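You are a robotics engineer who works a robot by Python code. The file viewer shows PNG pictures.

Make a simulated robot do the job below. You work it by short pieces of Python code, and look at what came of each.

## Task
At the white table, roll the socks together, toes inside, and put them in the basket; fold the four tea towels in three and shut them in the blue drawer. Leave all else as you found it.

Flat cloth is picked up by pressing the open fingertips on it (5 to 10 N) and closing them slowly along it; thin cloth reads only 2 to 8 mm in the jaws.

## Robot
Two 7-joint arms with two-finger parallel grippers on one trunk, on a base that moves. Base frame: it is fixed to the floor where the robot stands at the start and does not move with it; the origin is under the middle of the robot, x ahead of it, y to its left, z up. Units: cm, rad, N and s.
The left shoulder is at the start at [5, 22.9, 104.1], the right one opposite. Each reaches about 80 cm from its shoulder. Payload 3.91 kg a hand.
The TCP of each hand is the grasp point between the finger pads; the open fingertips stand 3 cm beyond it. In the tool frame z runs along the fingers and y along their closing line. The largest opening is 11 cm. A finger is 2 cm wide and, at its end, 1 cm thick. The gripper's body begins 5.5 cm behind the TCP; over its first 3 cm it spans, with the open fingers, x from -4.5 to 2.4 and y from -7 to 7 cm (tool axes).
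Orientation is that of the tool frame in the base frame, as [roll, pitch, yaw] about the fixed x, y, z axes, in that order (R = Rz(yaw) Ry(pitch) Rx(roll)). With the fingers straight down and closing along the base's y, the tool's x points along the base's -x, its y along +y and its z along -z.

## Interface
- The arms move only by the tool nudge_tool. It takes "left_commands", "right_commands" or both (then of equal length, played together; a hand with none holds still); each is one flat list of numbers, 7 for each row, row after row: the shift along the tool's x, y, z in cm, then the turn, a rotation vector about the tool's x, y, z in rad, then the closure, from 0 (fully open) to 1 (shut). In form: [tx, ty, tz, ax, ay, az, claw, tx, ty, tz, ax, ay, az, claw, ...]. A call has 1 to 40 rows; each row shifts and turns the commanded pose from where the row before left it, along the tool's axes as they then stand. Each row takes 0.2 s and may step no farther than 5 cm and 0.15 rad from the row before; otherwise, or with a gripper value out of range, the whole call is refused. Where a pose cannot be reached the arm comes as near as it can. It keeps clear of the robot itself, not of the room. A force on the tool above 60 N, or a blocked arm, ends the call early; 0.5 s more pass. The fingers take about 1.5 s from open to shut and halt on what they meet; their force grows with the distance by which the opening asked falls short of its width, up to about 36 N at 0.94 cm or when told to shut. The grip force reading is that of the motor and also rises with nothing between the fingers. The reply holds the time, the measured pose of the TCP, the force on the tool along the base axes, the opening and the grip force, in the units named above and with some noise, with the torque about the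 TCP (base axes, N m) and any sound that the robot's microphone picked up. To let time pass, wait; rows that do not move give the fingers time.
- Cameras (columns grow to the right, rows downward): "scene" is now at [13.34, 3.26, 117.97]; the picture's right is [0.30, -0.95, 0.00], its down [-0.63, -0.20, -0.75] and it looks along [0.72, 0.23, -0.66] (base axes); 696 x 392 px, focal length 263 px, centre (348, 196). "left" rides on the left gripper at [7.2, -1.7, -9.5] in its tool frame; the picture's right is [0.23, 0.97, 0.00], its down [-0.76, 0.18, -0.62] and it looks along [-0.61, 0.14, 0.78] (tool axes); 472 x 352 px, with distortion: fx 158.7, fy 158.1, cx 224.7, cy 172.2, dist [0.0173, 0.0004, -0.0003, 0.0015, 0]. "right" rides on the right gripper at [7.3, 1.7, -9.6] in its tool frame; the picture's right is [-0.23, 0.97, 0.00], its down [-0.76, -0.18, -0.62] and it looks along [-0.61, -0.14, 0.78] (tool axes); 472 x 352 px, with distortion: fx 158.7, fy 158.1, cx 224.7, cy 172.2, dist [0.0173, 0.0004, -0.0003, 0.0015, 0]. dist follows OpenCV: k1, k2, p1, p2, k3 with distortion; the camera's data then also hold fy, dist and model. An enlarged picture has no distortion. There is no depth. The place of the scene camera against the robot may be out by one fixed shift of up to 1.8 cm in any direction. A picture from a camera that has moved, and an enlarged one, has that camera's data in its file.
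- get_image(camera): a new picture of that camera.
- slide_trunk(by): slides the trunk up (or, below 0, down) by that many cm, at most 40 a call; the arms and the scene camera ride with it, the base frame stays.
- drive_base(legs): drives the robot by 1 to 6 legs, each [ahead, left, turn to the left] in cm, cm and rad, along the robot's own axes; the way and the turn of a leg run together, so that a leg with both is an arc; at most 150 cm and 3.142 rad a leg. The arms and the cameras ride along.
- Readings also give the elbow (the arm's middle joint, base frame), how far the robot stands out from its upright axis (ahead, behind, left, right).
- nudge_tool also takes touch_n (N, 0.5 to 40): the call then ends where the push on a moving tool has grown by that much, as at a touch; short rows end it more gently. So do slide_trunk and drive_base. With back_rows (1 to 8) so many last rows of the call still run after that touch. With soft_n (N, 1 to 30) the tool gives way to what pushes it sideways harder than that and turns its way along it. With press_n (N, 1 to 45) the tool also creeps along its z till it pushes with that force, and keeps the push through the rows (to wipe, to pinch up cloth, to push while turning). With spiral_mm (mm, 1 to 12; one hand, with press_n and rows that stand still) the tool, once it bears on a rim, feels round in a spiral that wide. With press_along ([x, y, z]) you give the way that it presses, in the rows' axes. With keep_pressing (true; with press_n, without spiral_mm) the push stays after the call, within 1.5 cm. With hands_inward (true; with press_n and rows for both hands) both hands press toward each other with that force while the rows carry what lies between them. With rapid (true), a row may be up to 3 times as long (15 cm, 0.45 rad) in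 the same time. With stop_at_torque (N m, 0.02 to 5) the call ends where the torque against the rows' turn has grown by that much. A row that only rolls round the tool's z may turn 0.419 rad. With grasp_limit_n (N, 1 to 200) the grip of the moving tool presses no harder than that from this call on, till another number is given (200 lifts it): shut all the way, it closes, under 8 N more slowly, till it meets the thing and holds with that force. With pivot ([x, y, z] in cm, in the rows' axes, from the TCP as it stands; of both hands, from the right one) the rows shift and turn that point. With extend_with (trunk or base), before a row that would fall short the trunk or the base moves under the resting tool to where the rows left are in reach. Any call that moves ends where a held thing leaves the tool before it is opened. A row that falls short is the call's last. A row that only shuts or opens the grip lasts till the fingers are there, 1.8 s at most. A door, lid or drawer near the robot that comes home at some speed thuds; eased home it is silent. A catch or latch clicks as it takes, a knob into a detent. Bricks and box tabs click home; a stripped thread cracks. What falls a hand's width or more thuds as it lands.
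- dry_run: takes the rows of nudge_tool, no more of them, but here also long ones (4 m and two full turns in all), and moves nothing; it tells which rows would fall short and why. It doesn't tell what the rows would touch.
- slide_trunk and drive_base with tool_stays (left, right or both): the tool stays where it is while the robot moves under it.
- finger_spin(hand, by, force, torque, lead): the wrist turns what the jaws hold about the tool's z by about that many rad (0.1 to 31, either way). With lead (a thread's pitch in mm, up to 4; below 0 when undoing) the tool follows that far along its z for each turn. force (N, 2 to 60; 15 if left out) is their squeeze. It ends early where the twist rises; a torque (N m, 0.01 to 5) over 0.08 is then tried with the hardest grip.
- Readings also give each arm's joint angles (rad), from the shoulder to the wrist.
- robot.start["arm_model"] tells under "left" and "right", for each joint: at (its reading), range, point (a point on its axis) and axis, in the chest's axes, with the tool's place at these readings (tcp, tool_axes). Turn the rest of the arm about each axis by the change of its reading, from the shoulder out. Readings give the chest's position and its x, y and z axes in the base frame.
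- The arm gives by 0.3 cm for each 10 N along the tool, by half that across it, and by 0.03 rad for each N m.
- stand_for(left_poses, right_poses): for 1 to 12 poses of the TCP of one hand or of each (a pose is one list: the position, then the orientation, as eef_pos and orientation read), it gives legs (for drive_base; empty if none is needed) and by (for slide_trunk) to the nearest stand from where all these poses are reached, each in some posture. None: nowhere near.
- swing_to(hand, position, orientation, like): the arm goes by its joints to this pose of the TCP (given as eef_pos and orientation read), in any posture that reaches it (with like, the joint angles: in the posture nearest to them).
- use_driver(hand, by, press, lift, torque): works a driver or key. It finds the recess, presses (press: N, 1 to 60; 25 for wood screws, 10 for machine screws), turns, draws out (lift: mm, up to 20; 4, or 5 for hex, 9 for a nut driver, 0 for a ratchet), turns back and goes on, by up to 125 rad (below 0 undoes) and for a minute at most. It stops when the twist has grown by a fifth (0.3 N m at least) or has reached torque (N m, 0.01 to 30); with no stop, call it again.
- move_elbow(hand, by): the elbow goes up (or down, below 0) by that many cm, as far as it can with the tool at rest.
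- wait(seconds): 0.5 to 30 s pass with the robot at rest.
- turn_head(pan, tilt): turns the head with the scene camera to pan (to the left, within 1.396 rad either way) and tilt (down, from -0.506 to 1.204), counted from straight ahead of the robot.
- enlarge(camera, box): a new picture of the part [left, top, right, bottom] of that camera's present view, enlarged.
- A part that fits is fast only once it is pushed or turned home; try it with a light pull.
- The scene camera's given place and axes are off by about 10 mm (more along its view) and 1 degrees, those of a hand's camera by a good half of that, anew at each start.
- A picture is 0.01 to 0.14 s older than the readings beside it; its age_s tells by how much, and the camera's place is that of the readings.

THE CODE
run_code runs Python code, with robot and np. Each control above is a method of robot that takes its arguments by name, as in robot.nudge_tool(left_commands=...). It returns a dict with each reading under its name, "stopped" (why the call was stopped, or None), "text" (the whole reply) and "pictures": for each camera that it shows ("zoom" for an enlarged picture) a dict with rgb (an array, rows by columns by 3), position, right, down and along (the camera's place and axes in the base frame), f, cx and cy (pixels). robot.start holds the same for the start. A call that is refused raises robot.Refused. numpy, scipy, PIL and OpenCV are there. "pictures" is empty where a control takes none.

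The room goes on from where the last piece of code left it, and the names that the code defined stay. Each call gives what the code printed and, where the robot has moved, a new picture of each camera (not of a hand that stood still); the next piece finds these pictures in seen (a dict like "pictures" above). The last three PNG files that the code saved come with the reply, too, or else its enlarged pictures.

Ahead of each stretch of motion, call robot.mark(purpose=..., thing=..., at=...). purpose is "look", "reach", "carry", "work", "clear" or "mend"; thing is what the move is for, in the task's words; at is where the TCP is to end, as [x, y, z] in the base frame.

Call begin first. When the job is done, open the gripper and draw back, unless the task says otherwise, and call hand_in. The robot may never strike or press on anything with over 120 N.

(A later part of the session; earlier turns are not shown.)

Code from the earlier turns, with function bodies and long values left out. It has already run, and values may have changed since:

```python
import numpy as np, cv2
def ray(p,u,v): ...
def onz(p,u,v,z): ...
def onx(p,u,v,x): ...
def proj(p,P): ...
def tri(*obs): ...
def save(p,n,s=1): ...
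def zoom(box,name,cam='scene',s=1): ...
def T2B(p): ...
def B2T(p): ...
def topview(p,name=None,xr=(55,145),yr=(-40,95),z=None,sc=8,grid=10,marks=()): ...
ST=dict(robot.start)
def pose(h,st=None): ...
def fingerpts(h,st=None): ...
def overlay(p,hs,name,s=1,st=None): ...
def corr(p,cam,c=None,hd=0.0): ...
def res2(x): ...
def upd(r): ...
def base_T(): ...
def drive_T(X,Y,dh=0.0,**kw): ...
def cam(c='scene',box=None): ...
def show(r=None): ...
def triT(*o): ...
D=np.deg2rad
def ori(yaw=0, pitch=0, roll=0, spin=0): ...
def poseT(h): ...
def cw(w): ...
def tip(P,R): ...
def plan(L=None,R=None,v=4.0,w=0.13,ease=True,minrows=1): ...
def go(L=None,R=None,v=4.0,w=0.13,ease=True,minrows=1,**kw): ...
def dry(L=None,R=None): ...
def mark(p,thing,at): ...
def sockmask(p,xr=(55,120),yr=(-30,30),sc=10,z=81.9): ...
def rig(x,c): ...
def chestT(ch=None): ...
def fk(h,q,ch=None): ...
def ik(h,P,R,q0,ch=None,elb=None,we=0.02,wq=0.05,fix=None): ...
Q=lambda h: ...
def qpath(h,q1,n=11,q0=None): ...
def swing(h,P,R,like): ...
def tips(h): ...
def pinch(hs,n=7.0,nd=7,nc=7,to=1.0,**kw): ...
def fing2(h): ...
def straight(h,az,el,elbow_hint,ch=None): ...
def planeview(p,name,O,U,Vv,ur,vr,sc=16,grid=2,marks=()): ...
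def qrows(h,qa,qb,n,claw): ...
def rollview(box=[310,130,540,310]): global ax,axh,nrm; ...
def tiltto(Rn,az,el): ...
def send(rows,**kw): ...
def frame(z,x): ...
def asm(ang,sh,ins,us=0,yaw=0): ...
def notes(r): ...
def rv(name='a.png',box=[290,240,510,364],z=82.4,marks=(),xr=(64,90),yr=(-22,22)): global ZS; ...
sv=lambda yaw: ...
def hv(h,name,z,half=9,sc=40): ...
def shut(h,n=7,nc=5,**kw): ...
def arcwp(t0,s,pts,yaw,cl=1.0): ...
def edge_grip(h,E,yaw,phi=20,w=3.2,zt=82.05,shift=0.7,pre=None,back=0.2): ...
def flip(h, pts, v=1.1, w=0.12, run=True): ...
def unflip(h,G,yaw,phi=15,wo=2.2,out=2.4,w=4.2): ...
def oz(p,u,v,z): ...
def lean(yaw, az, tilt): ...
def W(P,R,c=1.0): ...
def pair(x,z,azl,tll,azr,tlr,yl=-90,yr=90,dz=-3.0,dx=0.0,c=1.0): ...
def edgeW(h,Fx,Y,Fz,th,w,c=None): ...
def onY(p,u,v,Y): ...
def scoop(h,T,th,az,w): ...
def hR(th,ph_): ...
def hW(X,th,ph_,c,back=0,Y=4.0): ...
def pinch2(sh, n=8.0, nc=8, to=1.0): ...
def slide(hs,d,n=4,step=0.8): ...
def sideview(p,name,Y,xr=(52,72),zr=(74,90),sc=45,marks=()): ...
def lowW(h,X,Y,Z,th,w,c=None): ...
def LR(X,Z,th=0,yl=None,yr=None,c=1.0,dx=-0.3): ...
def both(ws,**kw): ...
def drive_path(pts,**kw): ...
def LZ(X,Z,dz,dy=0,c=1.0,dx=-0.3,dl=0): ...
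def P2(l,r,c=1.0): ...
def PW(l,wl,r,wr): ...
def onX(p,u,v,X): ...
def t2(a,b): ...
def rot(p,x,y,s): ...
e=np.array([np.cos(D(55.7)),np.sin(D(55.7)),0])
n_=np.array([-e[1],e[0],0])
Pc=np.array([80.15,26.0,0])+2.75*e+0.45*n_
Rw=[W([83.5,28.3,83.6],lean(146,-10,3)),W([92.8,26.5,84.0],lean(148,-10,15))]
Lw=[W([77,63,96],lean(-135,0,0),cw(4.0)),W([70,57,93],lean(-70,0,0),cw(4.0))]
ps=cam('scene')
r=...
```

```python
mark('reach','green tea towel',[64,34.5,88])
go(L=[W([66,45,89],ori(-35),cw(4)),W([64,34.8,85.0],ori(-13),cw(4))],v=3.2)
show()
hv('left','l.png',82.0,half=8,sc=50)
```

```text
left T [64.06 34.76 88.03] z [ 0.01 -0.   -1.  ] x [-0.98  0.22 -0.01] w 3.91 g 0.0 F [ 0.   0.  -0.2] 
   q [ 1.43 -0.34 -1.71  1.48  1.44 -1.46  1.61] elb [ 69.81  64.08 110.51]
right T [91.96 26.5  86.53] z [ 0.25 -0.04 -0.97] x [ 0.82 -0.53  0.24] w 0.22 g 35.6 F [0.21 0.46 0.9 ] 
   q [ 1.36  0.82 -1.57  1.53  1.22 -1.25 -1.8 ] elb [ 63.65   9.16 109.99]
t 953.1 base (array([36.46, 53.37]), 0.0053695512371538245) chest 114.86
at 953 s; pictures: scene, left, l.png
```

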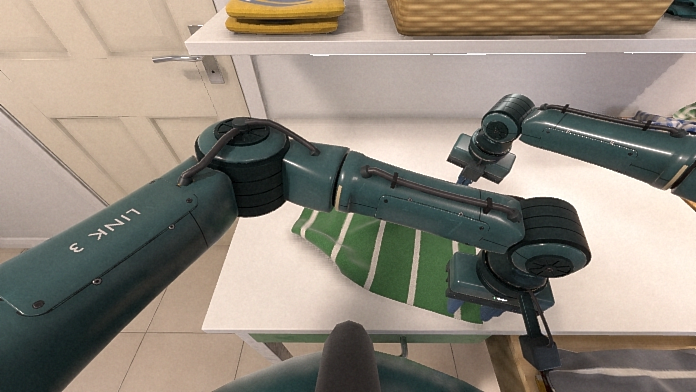

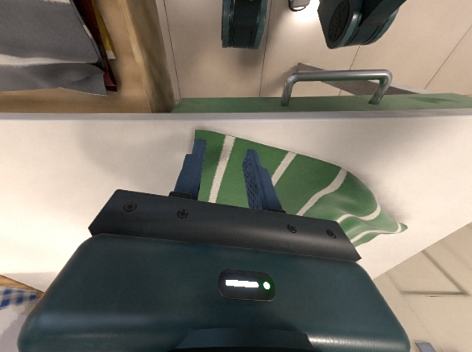

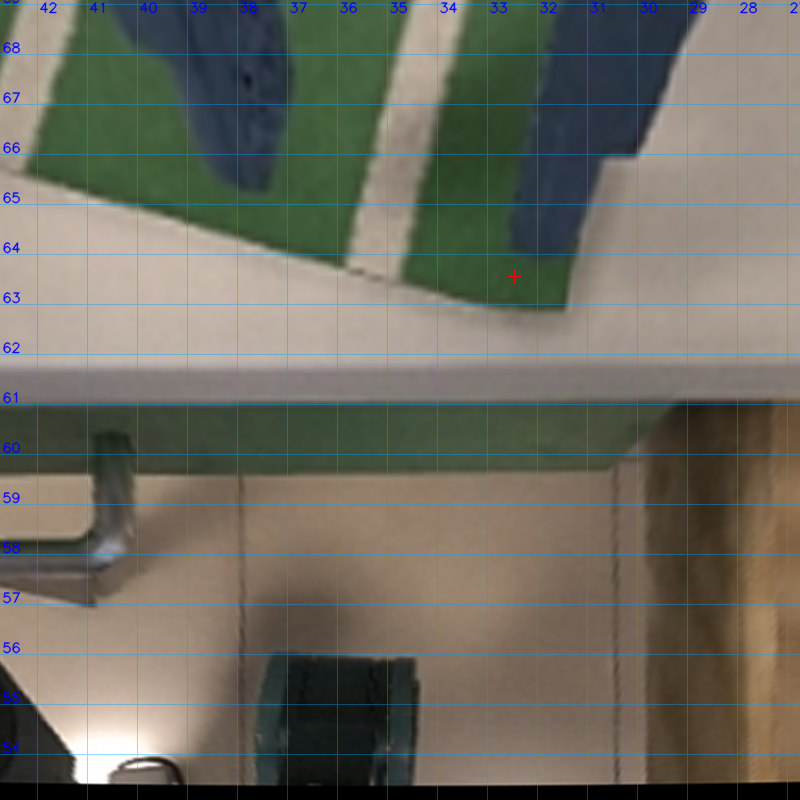

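```python
e=np.array([np.cos(D(76)),np.sin(D(76)),0])
mark('reach','green tea towel',[63.7,34.05,85])
go(L=[W([63.7,34.05,82.7],ori(-14),cw(4))],v=1.8)
hv('left','l0.png',82.0,half=7,sc=50)
pinch(['left'],n=8,nd=5,nc=0)
pinch2({'left':0.3*e},n=8,nc=9)
show()
save(cam('left',[150,80,310,210]),'l.png',1.5)
```

```text
down left [63.68 34.11 81.95] [-0.2   1.79  9.8 ]
shut left [63.76 34.25 81.96] [ 0.42 -0.41  6.6 ] 0.0 28.4
left T [63.76 34.25 84.96] z [-0.  0. -1.] x [-0.97  0.24  0.  ] w 0.0 g 28.4 F [ 0.42 -0.41  6.6 ] 
   q [ 1.36 -0.36 -1.77  1.43  1.4  -1.43  1.58] elb [ 69.15  63.42 108.59]
right T [91.95 26.51 86.56] z [ 0.25 -0.04 -0.97] x [ 0.82 -0.53  0.24] w 0.22 g 36.0 F [-0.1   0.44  1.  ] 
   q [ 1.36  0.82 -1.57  1.53  1.22 -1.25 -1.8 ] elb [ 63.65   9.15 109.99]
t 961.4 base (array([36.46, 53.37]), 0.0053695512371538245) chest 114.86
at 961 s; pictures: scene, left, l0.png, l.png
```

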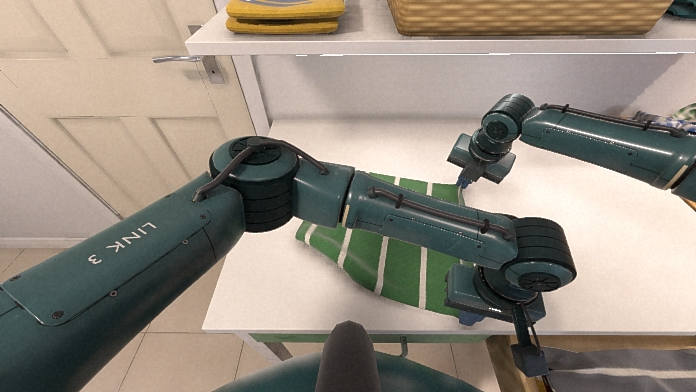

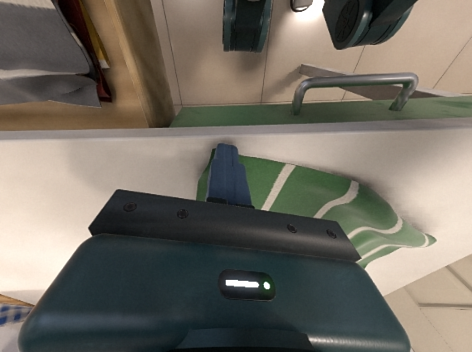

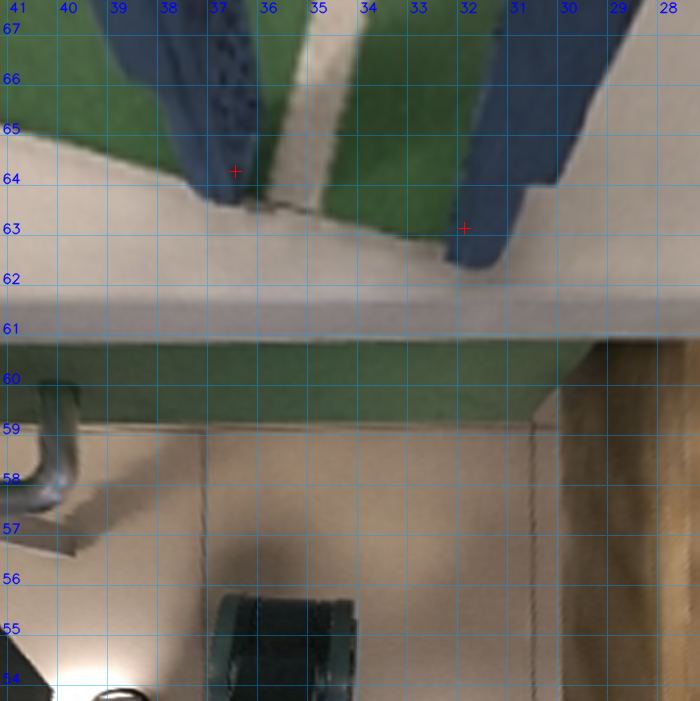

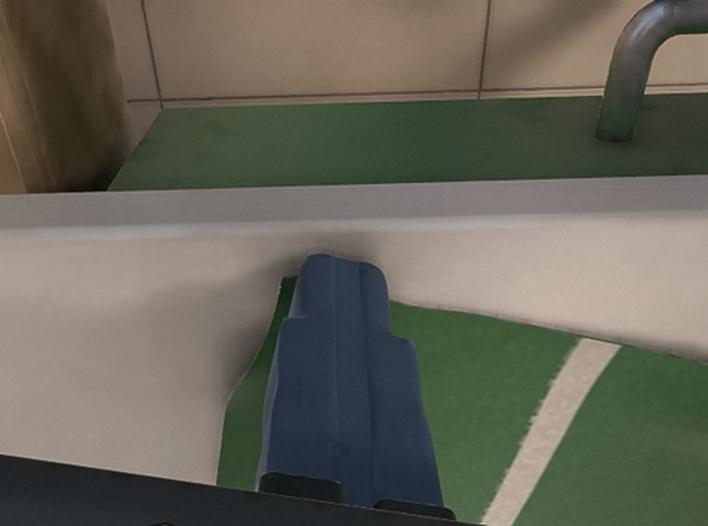

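```python
save(cam('scene',[430,280,510,340]),'g0.png',1.2)
mark('mend','green tea towel',[63.9,34.3,87])
go(L=[W([63.8,34.3,83.3],ori(-14),cw(1.2)),W([63.8,34.3,84.2],ori(-14),cw(4.4))],v=1.8)
show()
hv('left','l0.png',82.0,half=7,sc=50)
save(cam('left',[150,80,310,210]),'l.png',1.5)
```

```text
left T [63.82 34.41 86.87] z [-0. -0. -1.] x [-0.97  0.24  0.  ] w 4.44 g 0.1 F [-0.12 -0.07 -0.1 ] 
   q [ 1.39 -0.35 -1.73  1.46  1.42 -1.46  1.58] elb [ 69.54  63.76 109.5 ]
right T [91.96 26.49 86.56] z [ 0.25 -0.04 -0.97] x [ 0.82 -0.53  0.24] w 0.22 g 36.3 F [0.17 0.27 1.1 ] 
   q [ 1.36  0.82 -1.57  1.53  1.22 -1.25 -1.8 ] elb [ 63.65   9.15 109.99]
t 962.5 base (array([36.46, 53.37]), 0.0053695512371538245) chest 114.86
at 963 s; pictures: scene, left, g0.png, l0.png, l.png
```

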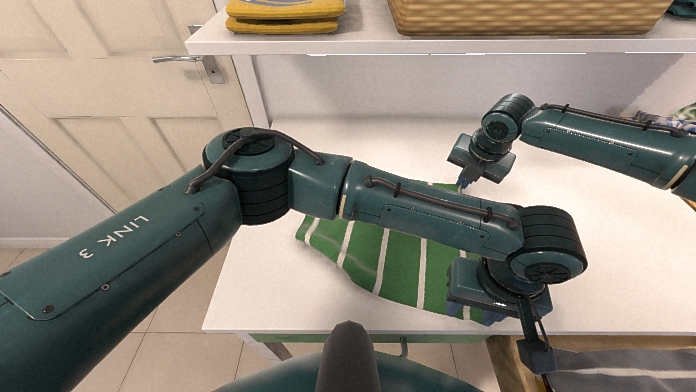

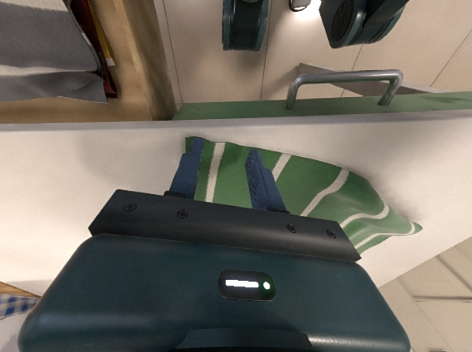

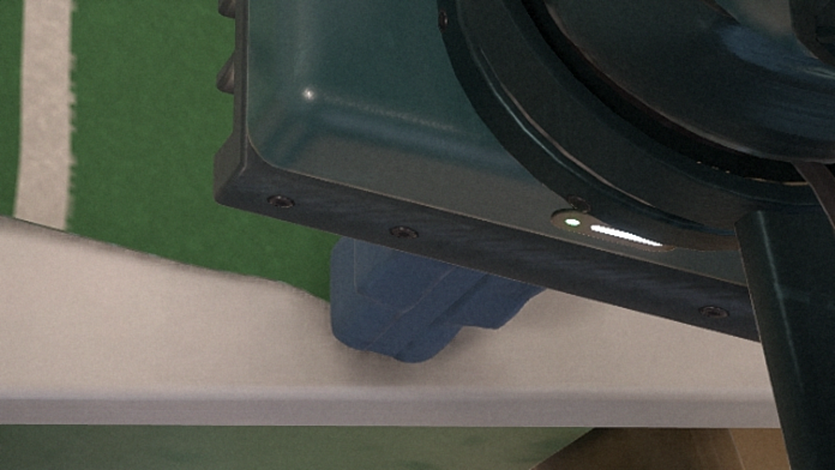

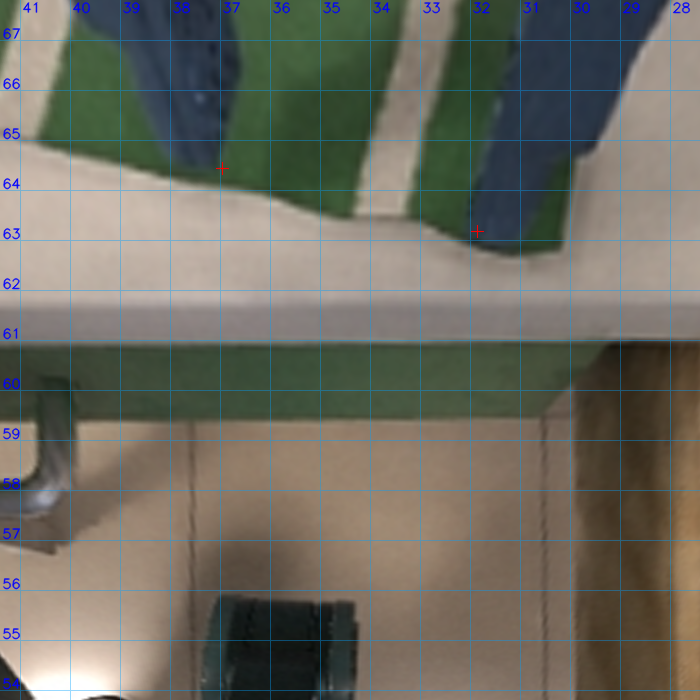

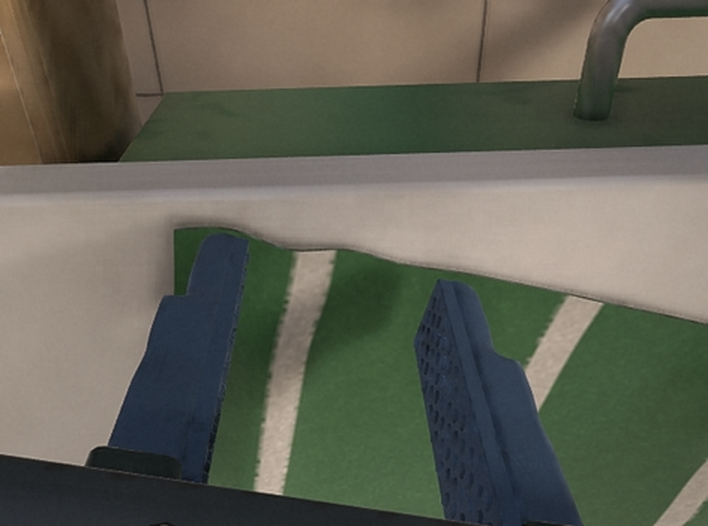

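```python
e=np.array([np.cos(D(78)),np.sin(D(78)),0]);n_=np.array([e[1],-e[0],0])
Pb=np.array([62.7,30.2,0])+3.0*e+0.65*n_;print(Pb)
Lw=[W(Pb+[0,0,83.6],ori(-12),cw(4.4)),W(Pb+[0,0,82.7],ori(-12),cw(4.4))]
r=dry(L=Lw+[W(Pb+[0,0,81.8],ori(-12),cw(4.4))])
if 'every row' in r['text']:
    go(L=Lw,R=[W([92.2,26.6,83.8],lean(150,-10,15)),W([91.6,26.7,83.6],lean(152,-10,15))],v=1.5)
    hv('left','l0.png',82.0,half=7,sc=50)
    pinch(['left'],n=8,nd=5,nc=0)
    pinch2({'left':0.2*e+0.25*n_},n=8,nc=10)
show()
save(cam('left',[150,80,310,210]),'l.png',1.5)
```

```text
[63.96 33.    0.  ]
every row is in reach
down left [63.9  33.03 81.95] [-0.12  1.26  9.9 ]
shut left [64.07 33.08 81.95] [-1.21  0.08  7.5 ] 0.24 36.6
left T [64.07 33.09 84.95] z [-0. -0. -1.] x [-0.98  0.21  0.  ] w 0.24 g 36.6 F [-1.21  0.08  7.5 ] 
   q [ 1.35 -0.39 -1.75  1.37  1.39 -1.44  1.58] elb [ 68.61  62.53 108.28]
right T [90.85 26.87 86.49] z [ 0.26 -0.05 -0.97] x [ 0.85 -0.46  0.25] w 0.22 g 35.8 F [0.31 0.44 0.7 ] 
   q [ 1.36  0.84 -1.58  1.59  1.2  -1.25 -1.84] elb [ 63.25   8.72 110.09]
t 969.1 base (array([36.46, 53.37]), 0.0053695512371538245) chest 114.86
at 969 s; pictures: scene, right, left, l0.png, l.png
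```

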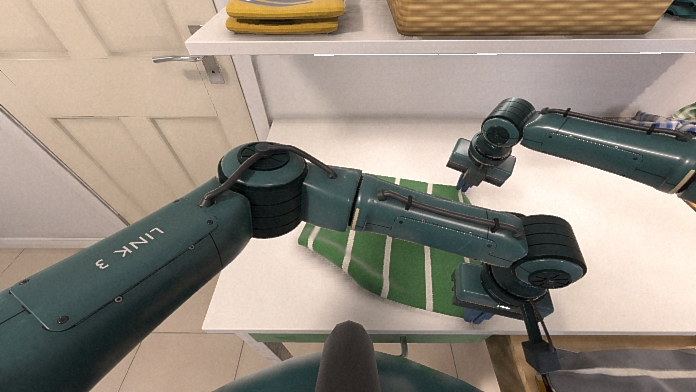

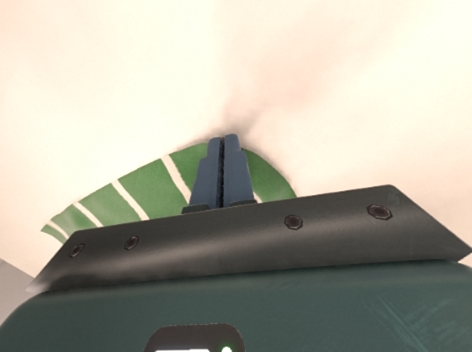

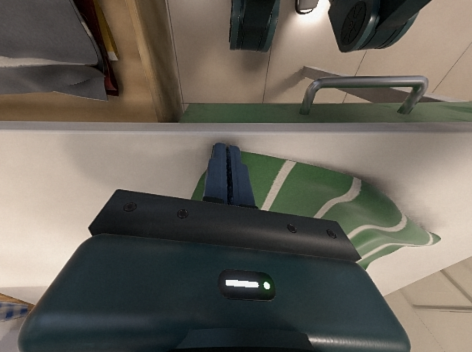

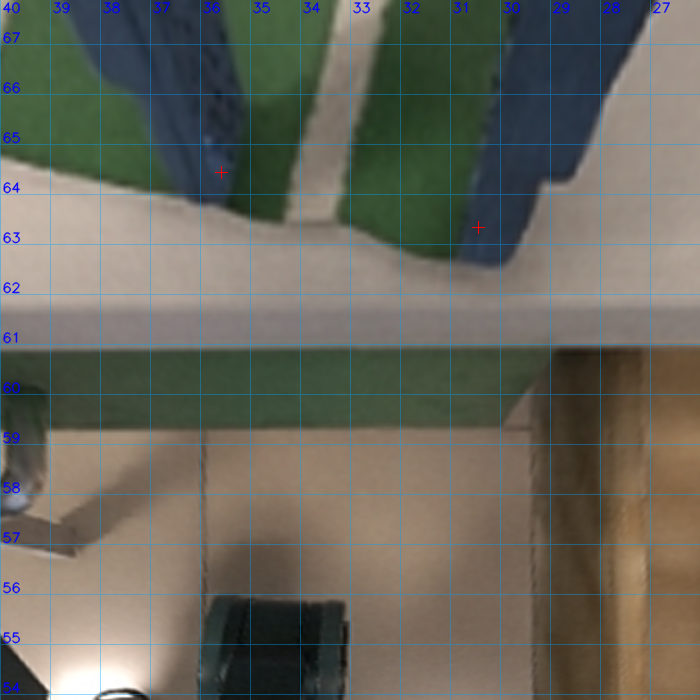

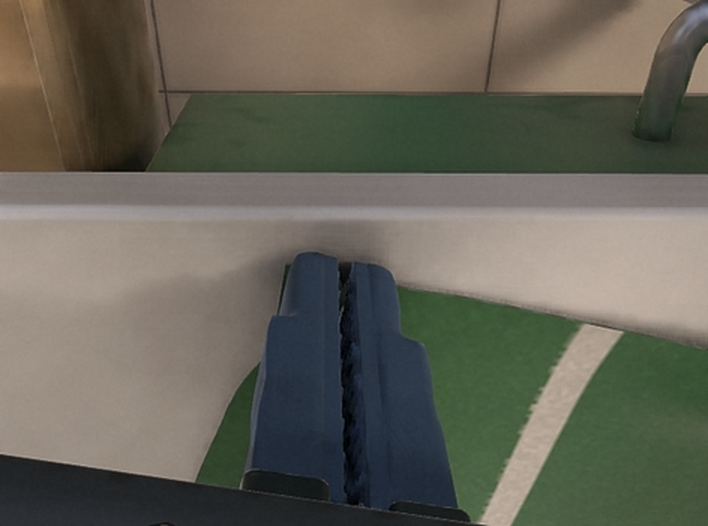

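```python
Lp=[[64,36,90],[63.5,48,102],[65,60,112],[68,67.2,120]]
Rp=[[87.5,27,90],[82,29,102],[75,34,112],[68,38.0,120]]
Lw=[W(Lp[0],lean(-20,0,0)), W(Lp[1],lean(-45,-45,8)), W(Lp[2],lean(-69,-70,17)), W(Lp[3],lean(-90,-90,25))]
Rw=[W(Rp[0],lean(152,-10,8)), W(Rp[1],lean(135,90,5)), W(Rp[2],lean(111,100,15)), W(Rp[3],lean(90,90,25))]
mark('carry','green tea towel',[68,68,123])
both(list(zip(Lw,Rw)),v=2.5,w=0.1)
show()
p=cam('scene'); save(p,'s.png',2)
```

```text
every row is in reach
left T [ 67.98  68.38 122.51] z [-0.   -0.42 -0.91] x [ 0.    0.91 -0.42] w 0.24 g 35.7 F [-0.23 -0.56 -1.  ] 
   q [ 1.75  0.84 -0.85  2.    2.21 -1.82 -0.13] elb [ 62.65  98.43 120.01]
right T [ 68.19  36.72 122.77] z [-0.    0.42 -0.91] x [ 0.   -0.91 -0.42] w 0.22 g 36.5 F [0.26 0.66 0.4 ] 
   q [ 2.    0.98 -1.17  1.98  2.32 -1.71 -0.29] elb [ 58.35   5.76 123.3 ]
t 974.9 base (array([36.46, 53.37]), 0.0053695512371538245) chest 114.77
at 975 s; pictures: scene, right, left, s.png
```

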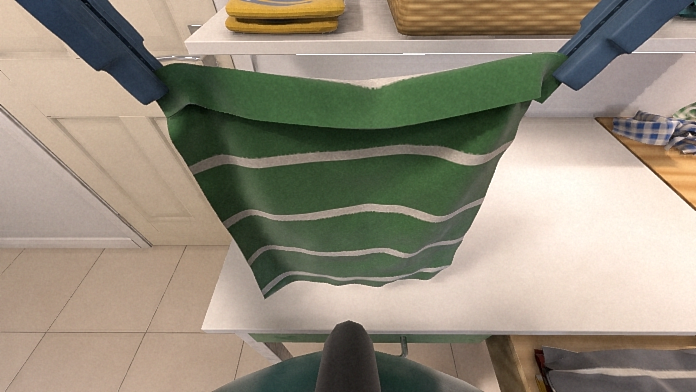

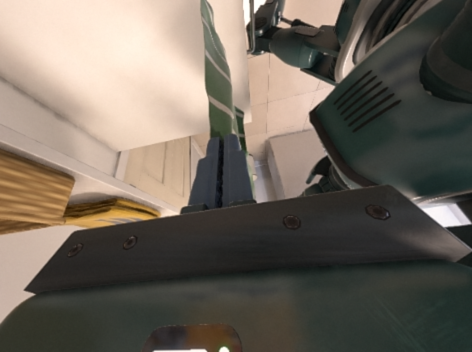

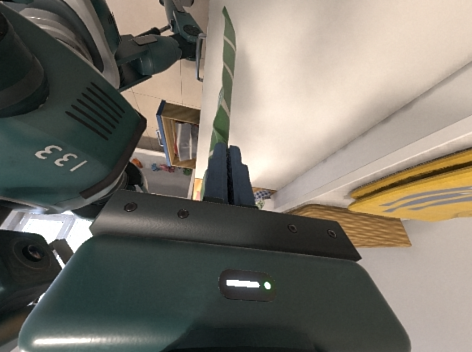

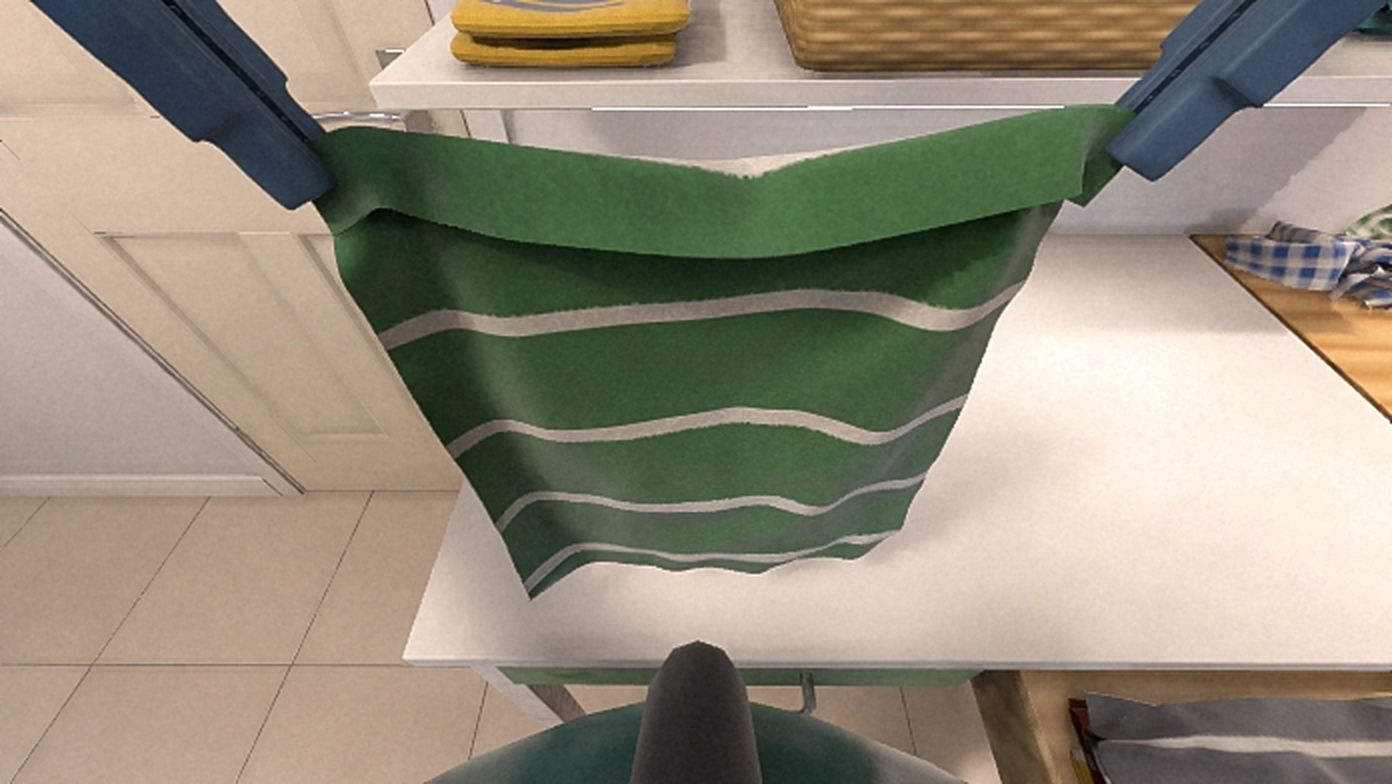

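```python
mark('carry','green tea towel',[59,19,118])
upd(robot.slide_trunk(by=6.4))
if ST['right_width']>0.1 and ST['left_width']>0.1:
    drive_path([(20,48),(20,3.8)])
    YL,YR=18.9,-11.5
    both([LR(57.5,115.0)],v=1.6,w=0.06)
    upd(robot.wait(seconds=0.6))
show()
p=cam('scene'); save(p,'s.png',2)
save(cam('left',[120,0,330,170]),'a.png',1.5);save(cam('right',[120,0,330,170]),'b.png',1.5)
```

```text
drive None (array([19.52,  3.71]), -0.009630448762846161)
every row is in reach
left T [ 57.55  19.02 118.03] z [-0. -0. -1.] x [-0.  1.  0.] w 0.24 g 35.8 F [-0.14 -0.17 -0.2 ] 
   q [ 1.92  0.76 -1.44  1.97  1.96 -1.81 -0.29] elb [ 47.49  46.29 129.3 ]
right T [ 57.14 -11.45 118.05] z [ 0.  0. -1.] x [ 0. -1. -0.] w 0.22 g 36.4 F [0.47 0.71 0.7 ] 
   q [ 1.92  0.74 -1.44  1.97  1.96 -1.79 -0.29] elb [ 47.01 -38.82 129.5 ]
t 984.5 base (array([19.52,  3.74]), -0.009630448762846161) chest 121.02
at 985 s; pictures: scene, right, left, s.png, a.png, b.png
```

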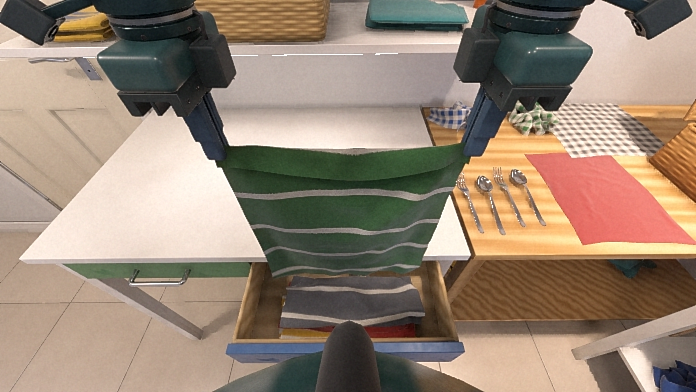

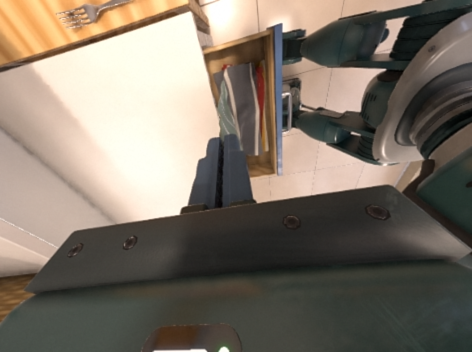

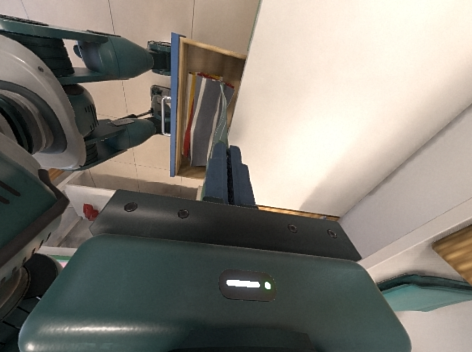

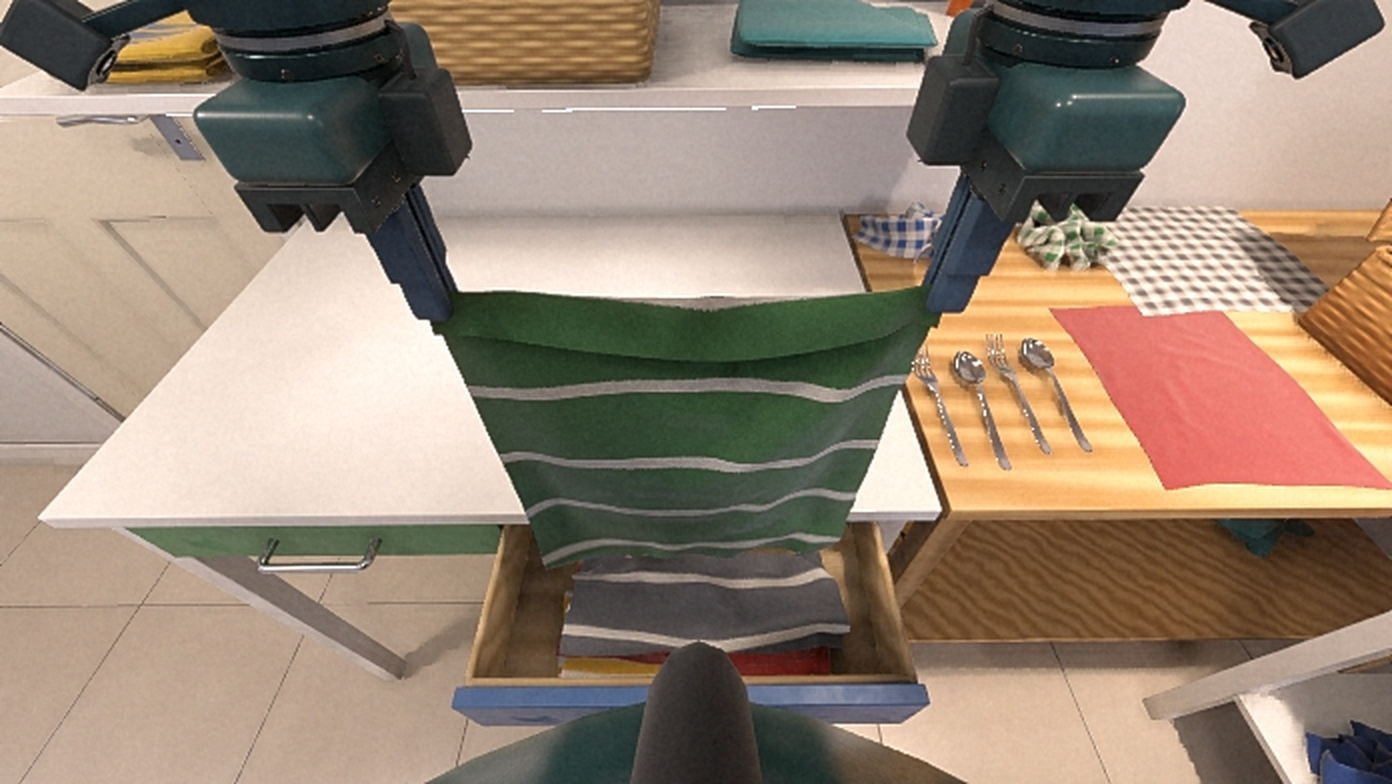

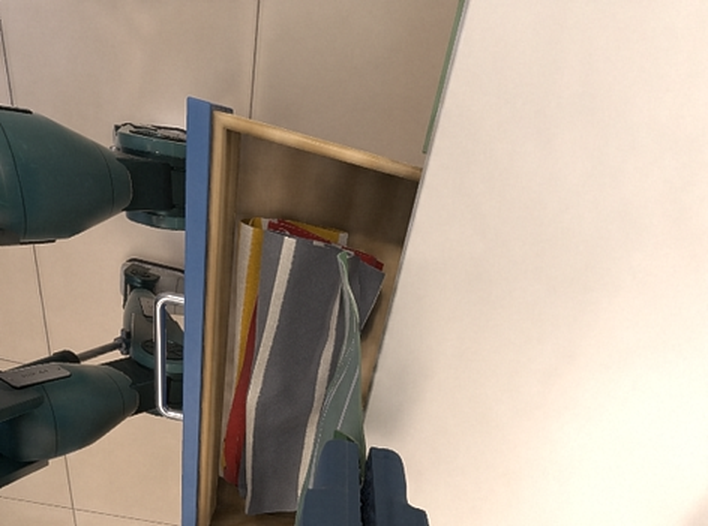

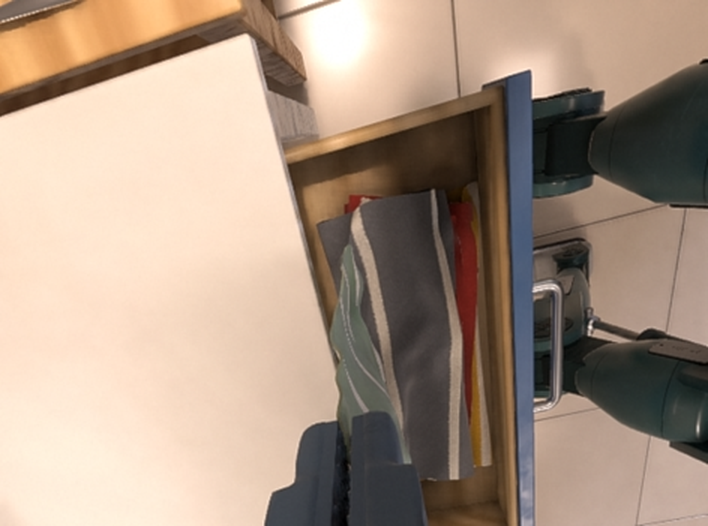

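```python
p=cam('scene')
for n,(u,v) in dict(s2l=(470,391),s2r=(905,381),s3l=(502,457),s3r=(878,446),s4l=(528,514),s4r=(856,497),s5l=(542,560),bl=(546,569),br=(840,541),bm=(700,555)).items(): print(n,onX(p,u/2,v/2,57.7))
pl=cam('left',[120,0,330,170]);pr=cam('right',[120,0,330,170])
print('BL',triT((p,546/2,569/2),(pl,341/1.5,254/1.5)),'BR',triT((p,840/2,541/2),(pr,347/1.5,245/1.5)))
topview(cam('scene',[215,250,475,370]),'t.png',xr=(42,66),yr=(-20,29),sc=22,z=74,grid=2);
```

```text
s2l [ 57.7  19.8 107.4]
s2r [ 57.7 -10.6 108. ]
s3l [57.7 19.9 99.3]
s3r [ 57.7 -10.7 100.3]
s4l [57.7 20.1 89.7]
s4r [ 57.7 -10.7  92.3]
s5l [57.7 21.1 79.3]
bl [57.7 21.2 76.9]
br [ 57.7 -11.   83.3]
bm [57.7  3.7 80.2]
BL (array([56.23, 19.61, 81.27]), array([0.5, 0.5])) BR (array([ 58.01, -11.44,  82.25]), array([0.24, 0.24]))
at 986 s; pictures: t.png
```

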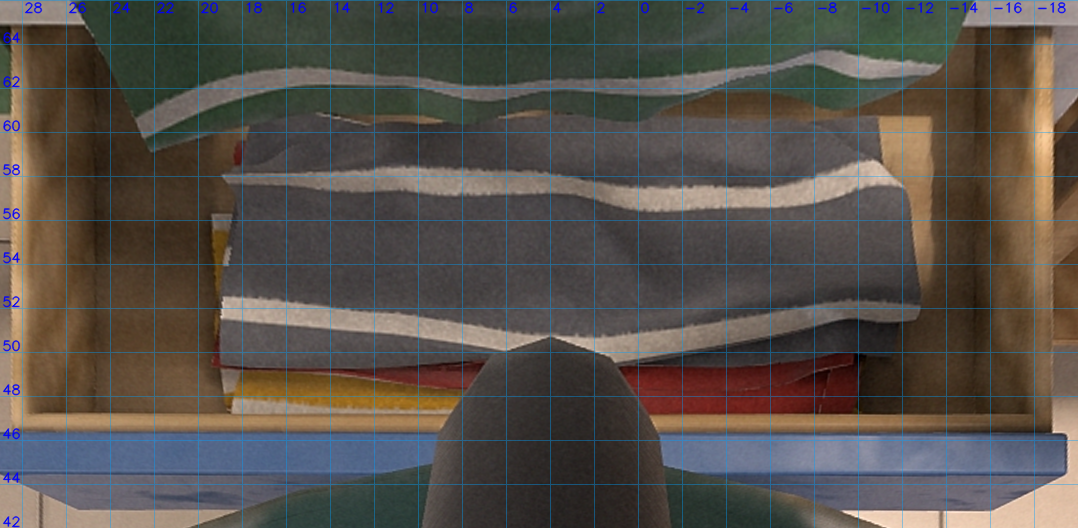

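```python
YL,YR=18.9,-12.2
mark('work','green tea towel',[53.5,18.9,105.5])
both([LZ(59.0,111.5,0.5),LZ(59.7,107.7,0.4),LZ(56.8,105.4,0.3),LZ(53.5,102.6,0.2)],v=1.0,w=0.05)
pr=cam('right',[160,45,290,175]);save(pr,'a.png',1.5)
pl=cam('left',[170,45,300,175]);save(pl,'b.png',1.5)
ps=cam('scene',[210,230,490,385]);save(ps,'c.png',1.5);show()
```

```text
every row is in reach
left T [ 53.55  18.88 105.78] z [ 0.  0. -1.] x [0. 1. 0.] w 0.24 g 35.6 F [-0.26 -0.25 -0.3 ] 
   q [ 1.7   0.84 -1.58  2.25  1.7  -1.59 -0.15] elb [ 47.08  48.14 124.  ]
right T [ 53.13 -12.14 105.57] z [-0. -0. -1.] x [-0. -1.  0.] w 0.22 g 36.7 F [0.43 0.52 0.9 ] 
   q [ 1.7   0.84 -1.58  2.25  1.7  -1.59 -0.17] elb [ 46.11 -41.29 123.91]
t 989.7 base (array([19.52,  3.74]), -0.009630448762846161) chest 121.15
at 990 s; pictures: scene, right, left, a.png, b.png, c.png
```

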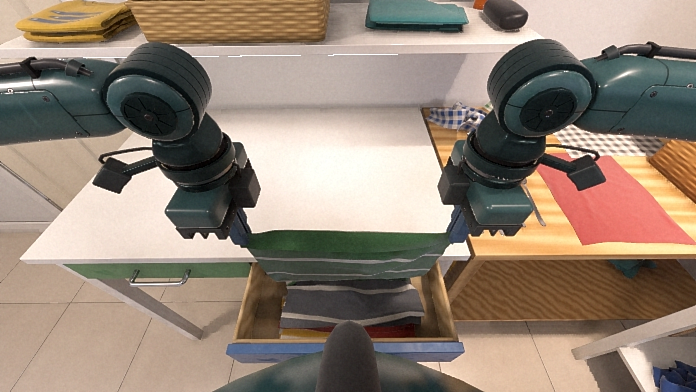

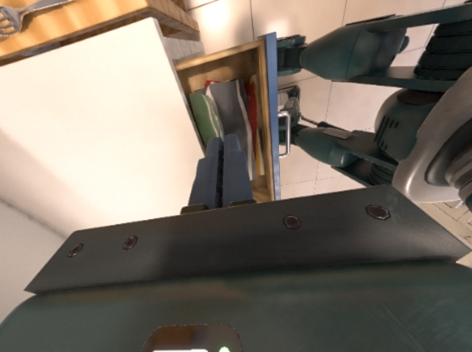

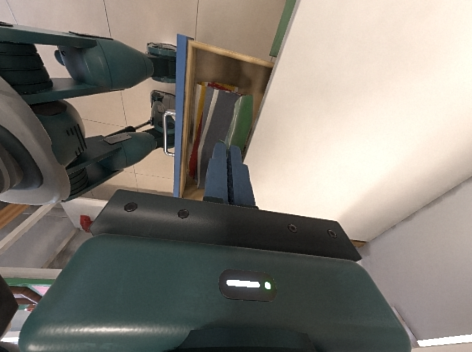

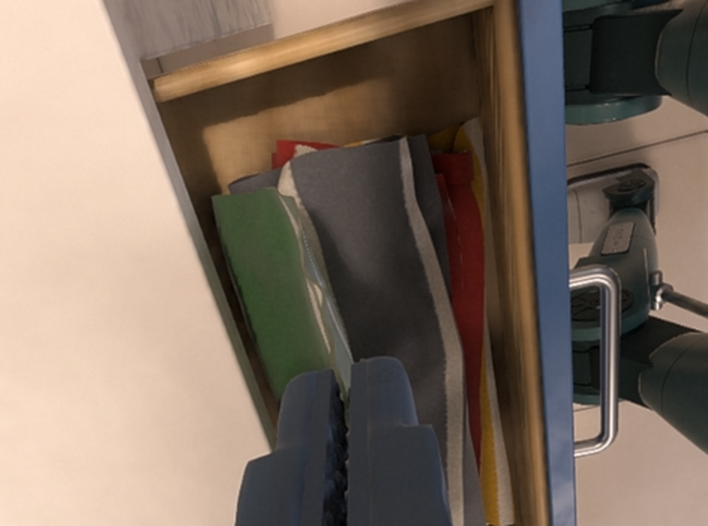

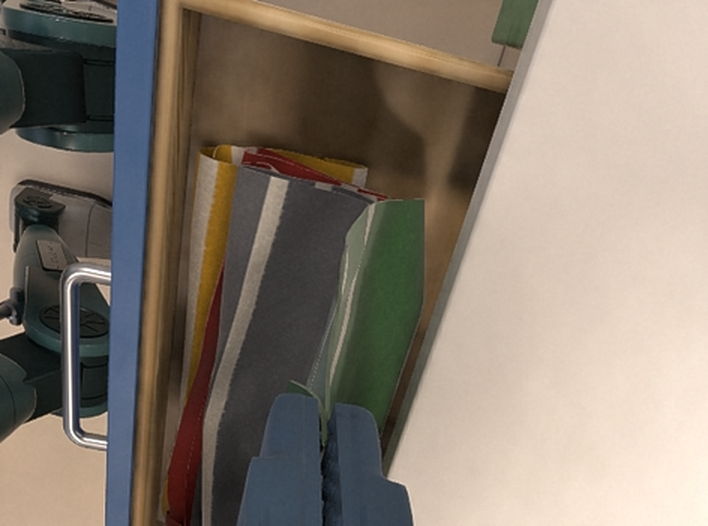

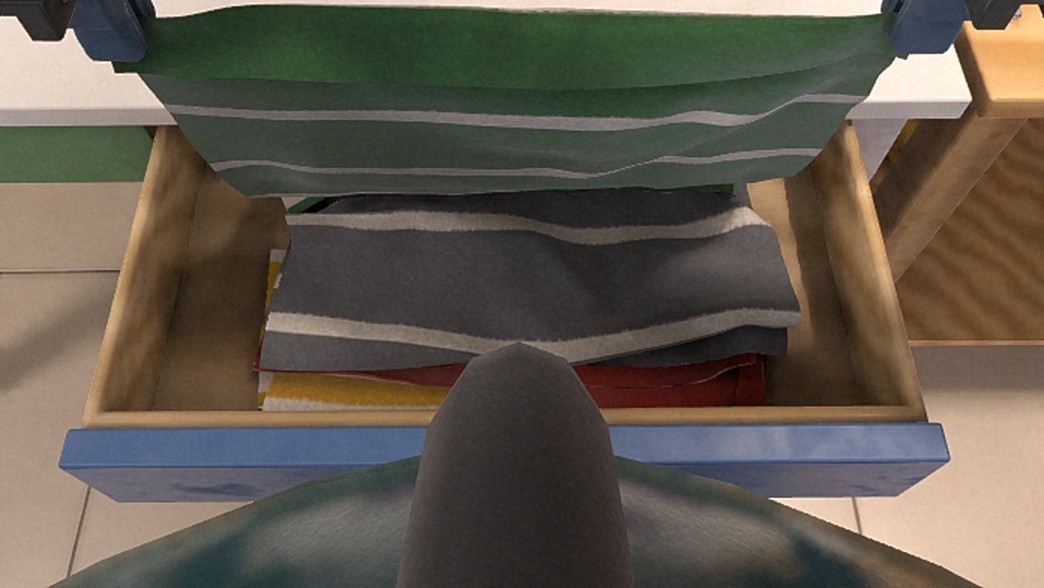

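```python
mark('mend','green tea towel',[60.4,18.9,113.6])
both([LZ(55.5,107.5,0.4),LZ(58,110.6,0.5),LZ(60.4,110.6,0.5)],v=1.4,w=0.05)
upd(robot.wait(seconds=0.5))
pr=cam('right',[160,45,290,175]);save(pr,'a.png',1.5)
pl=cam('left',[170,45,300,175]);save(pl,'b.png',1.5)
ps=cam('scene',[210,230,490,385]);save(ps,'c.png',1.5);show()
```

```text
every row is in reach
left T [ 60.32  19.   114.03] z [ 0.   -0.01 -1.  ] x [ 0.    1.   -0.01] w 0.24 g 36.1 F [-0.26 -0.25 -0.2 ] 
   q [ 1.81  0.75 -1.47  1.93  1.83 -1.75 -0.35] elb [ 48.35  46.08 127.  ]
right T [ 60.11 -12.28 113.62] z [ 0. -0. -1.] x [-0. -1.  0.] w 0.22 g 35.8 F [0.16 0.68 0.7 ] 
   q [ 1.81  0.74 -1.49  1.93  1.82 -1.74 -0.37] elb [ 47.64 -39.08 127.2 ]
t 993.1 base (array([19.52,  3.74]), -0.009630448762846161) chest 121.2
at 993 s; pictures: scene, right, left, a.png, b.png, c.png
```

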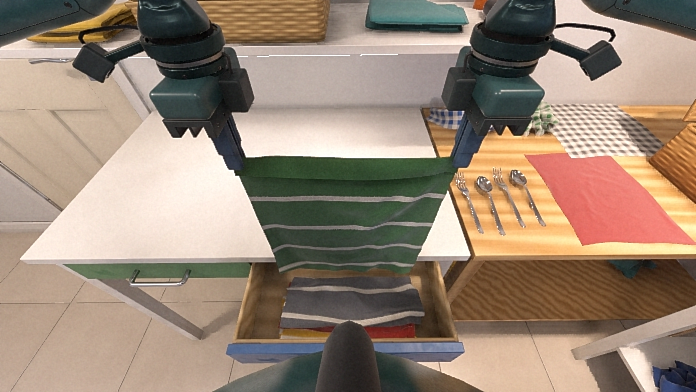

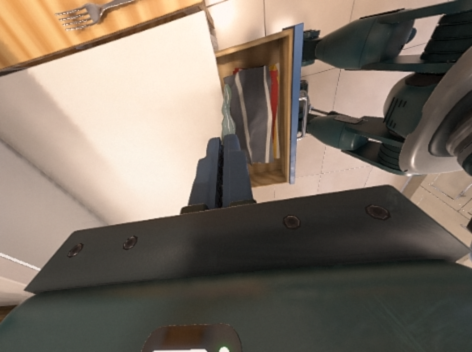

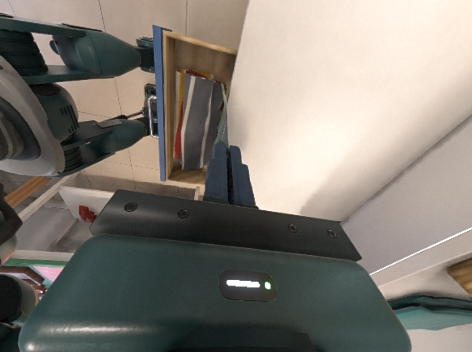

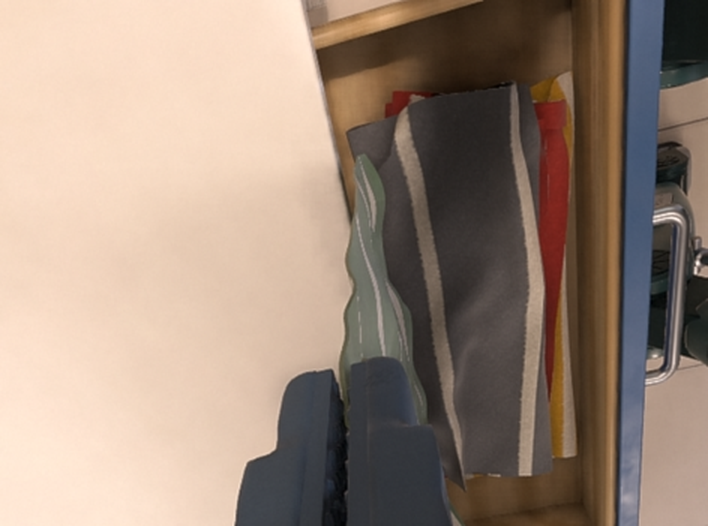

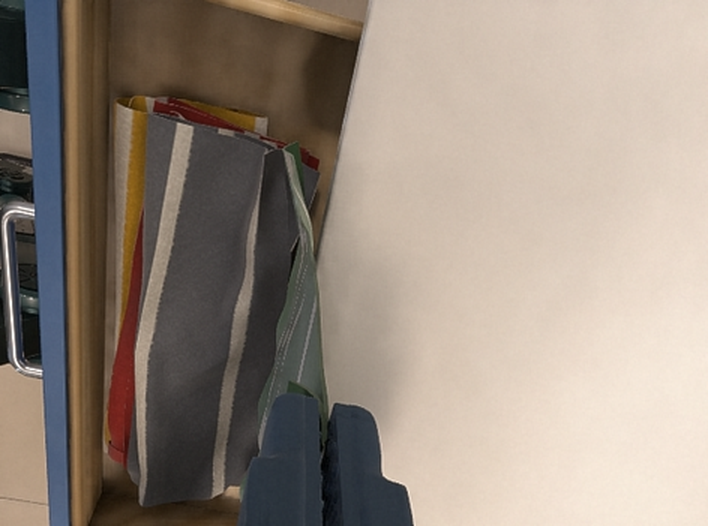

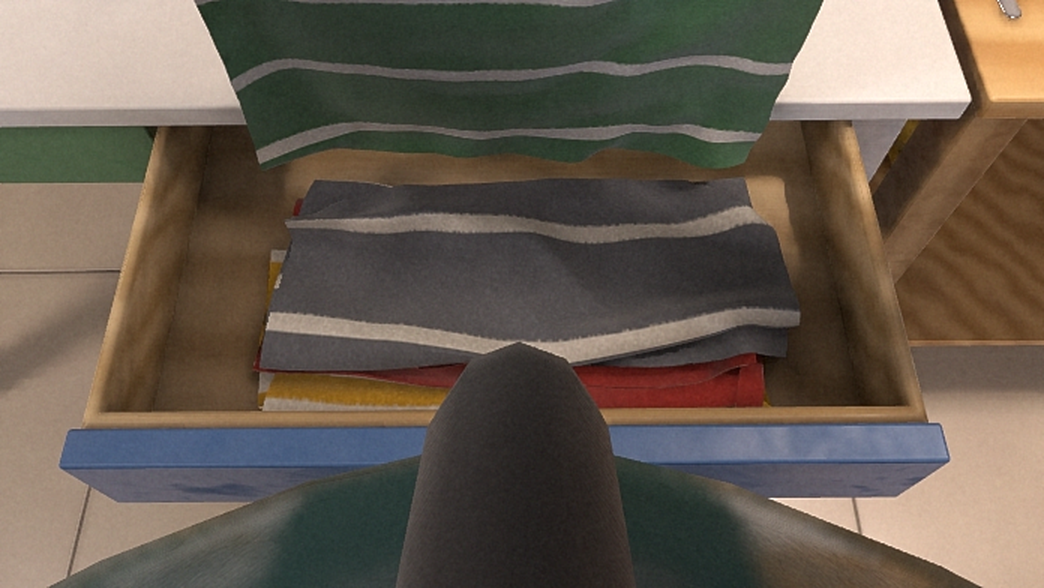

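```python
print('BL',triT((ps,262/1.5,168/1.5),(pl,290/1.5,144/1.5)),'BR',triT((ps,745/1.5,168/1.5),(pr,362/1.5,158/1.5)))
print('greyfarL',triT((ps,315/1.5,180/1.5),(pl,320/1.5,172/1.5)),'greyfarR',triT((ps,747/1.5,179/1.5),(pr,347/1.5,132/1.5)))
for u,v in[(262,168),(350,150),(450,155),(560,163),(620,148),(700,168),(745,168)]: print([onX(ps,u/1.5,v/1.5,X) for X in(59.5,60.5)])
for u,v in[(260,155),(360,127),(490,135),(650,128),(758,138)]: print('s5',onX(ps,u/1.5,v/1.5,60.5))
```

```text
BL (array([59.08, 19.56, 79.21]), array([0.24, 0.24])) BR (array([ 60.25, -10.94,  75.73]), array([0.46, 0.46]))
greyfarL (array([61.42, 17.47, 72.77]), array([0.03, 0.03])) greyfarR (array([ 61.1 , -11.98,  71.97]), array([0.62, 0.62]))
[array([59.5, 19.5, 78.7]), array([60.5, 20.1, 76.6])]
[array([59.5, 13.9, 81. ]), array([60.5, 14.2, 79. ])]
[array([59.5,  8. , 80.2]), array([60.5,  8.1, 78.1])]
[array([59.5,  1.3, 79. ]), array([60.5,  1.3, 76.9])]
[array([59.5, -2.2, 80.9]), array([60.5, -2.4, 78.9])]
[array([59.5, -7.3, 78.1]), array([60.5, -7.7, 76. ])]
[array([ 59.5, -10.1,  78.1]), array([ 60.5, -10.6,  75.9])]
s5 [60.5 19.9 78.4]
s5 [60.5 13.2 81.9]
s5 [60.5  5.6 80.8]
s5 [60.5 -4.  81.5]
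s5 [ 60.5 -10.7  80.1]
at 993 s; pictures: none, as the robot has not moved
```

```python
mark('work','green tea towel',[55.5,18.9,109])
both([LZ(60.0,107.6,0.2),LZ(58.8,106.7,0.2),LZ(55.3,106.0,0.2)],v=0.8,w=0.05)
pr=cam('right',[175,55,265,145]);save(pr,'a.png',1.5)
pl=cam('left',[190,55,280,145]);save(pl,'b.png',1.5)
ps=cam('scene',[250,245,450,345]);save(ps,'c.png',2);show()
```

```text
every row is in reach
left T [ 55.37  18.89 109.26] z [-0.  0. -1.] x [0. 1. 0.] w 0.24 g 36.5 F [-0.14 -0.17 -0.2 ] 
   q [ 1.75  0.82 -1.51  2.16  1.78 -1.66 -0.21] elb [ 47.37  47.68 125.29]
right T [ 55.02 -12.17 109.04] z [ 0.    0.01 -1.  ] x [ 0. -1. -0.] w 0.22 g 36.1 F [0.28 0.76 0.8 ] 
   q [ 1.75  0.83 -1.53  2.17  1.77 -1.64 -0.23] elb [ 46.29 -40.91 125.28]
t 996.4 base (array([19.52,  3.74]), -0.009630448762846161) chest 121.15
at 997 s; pictures: scene, right, left, a.png, b.png, c.png
```

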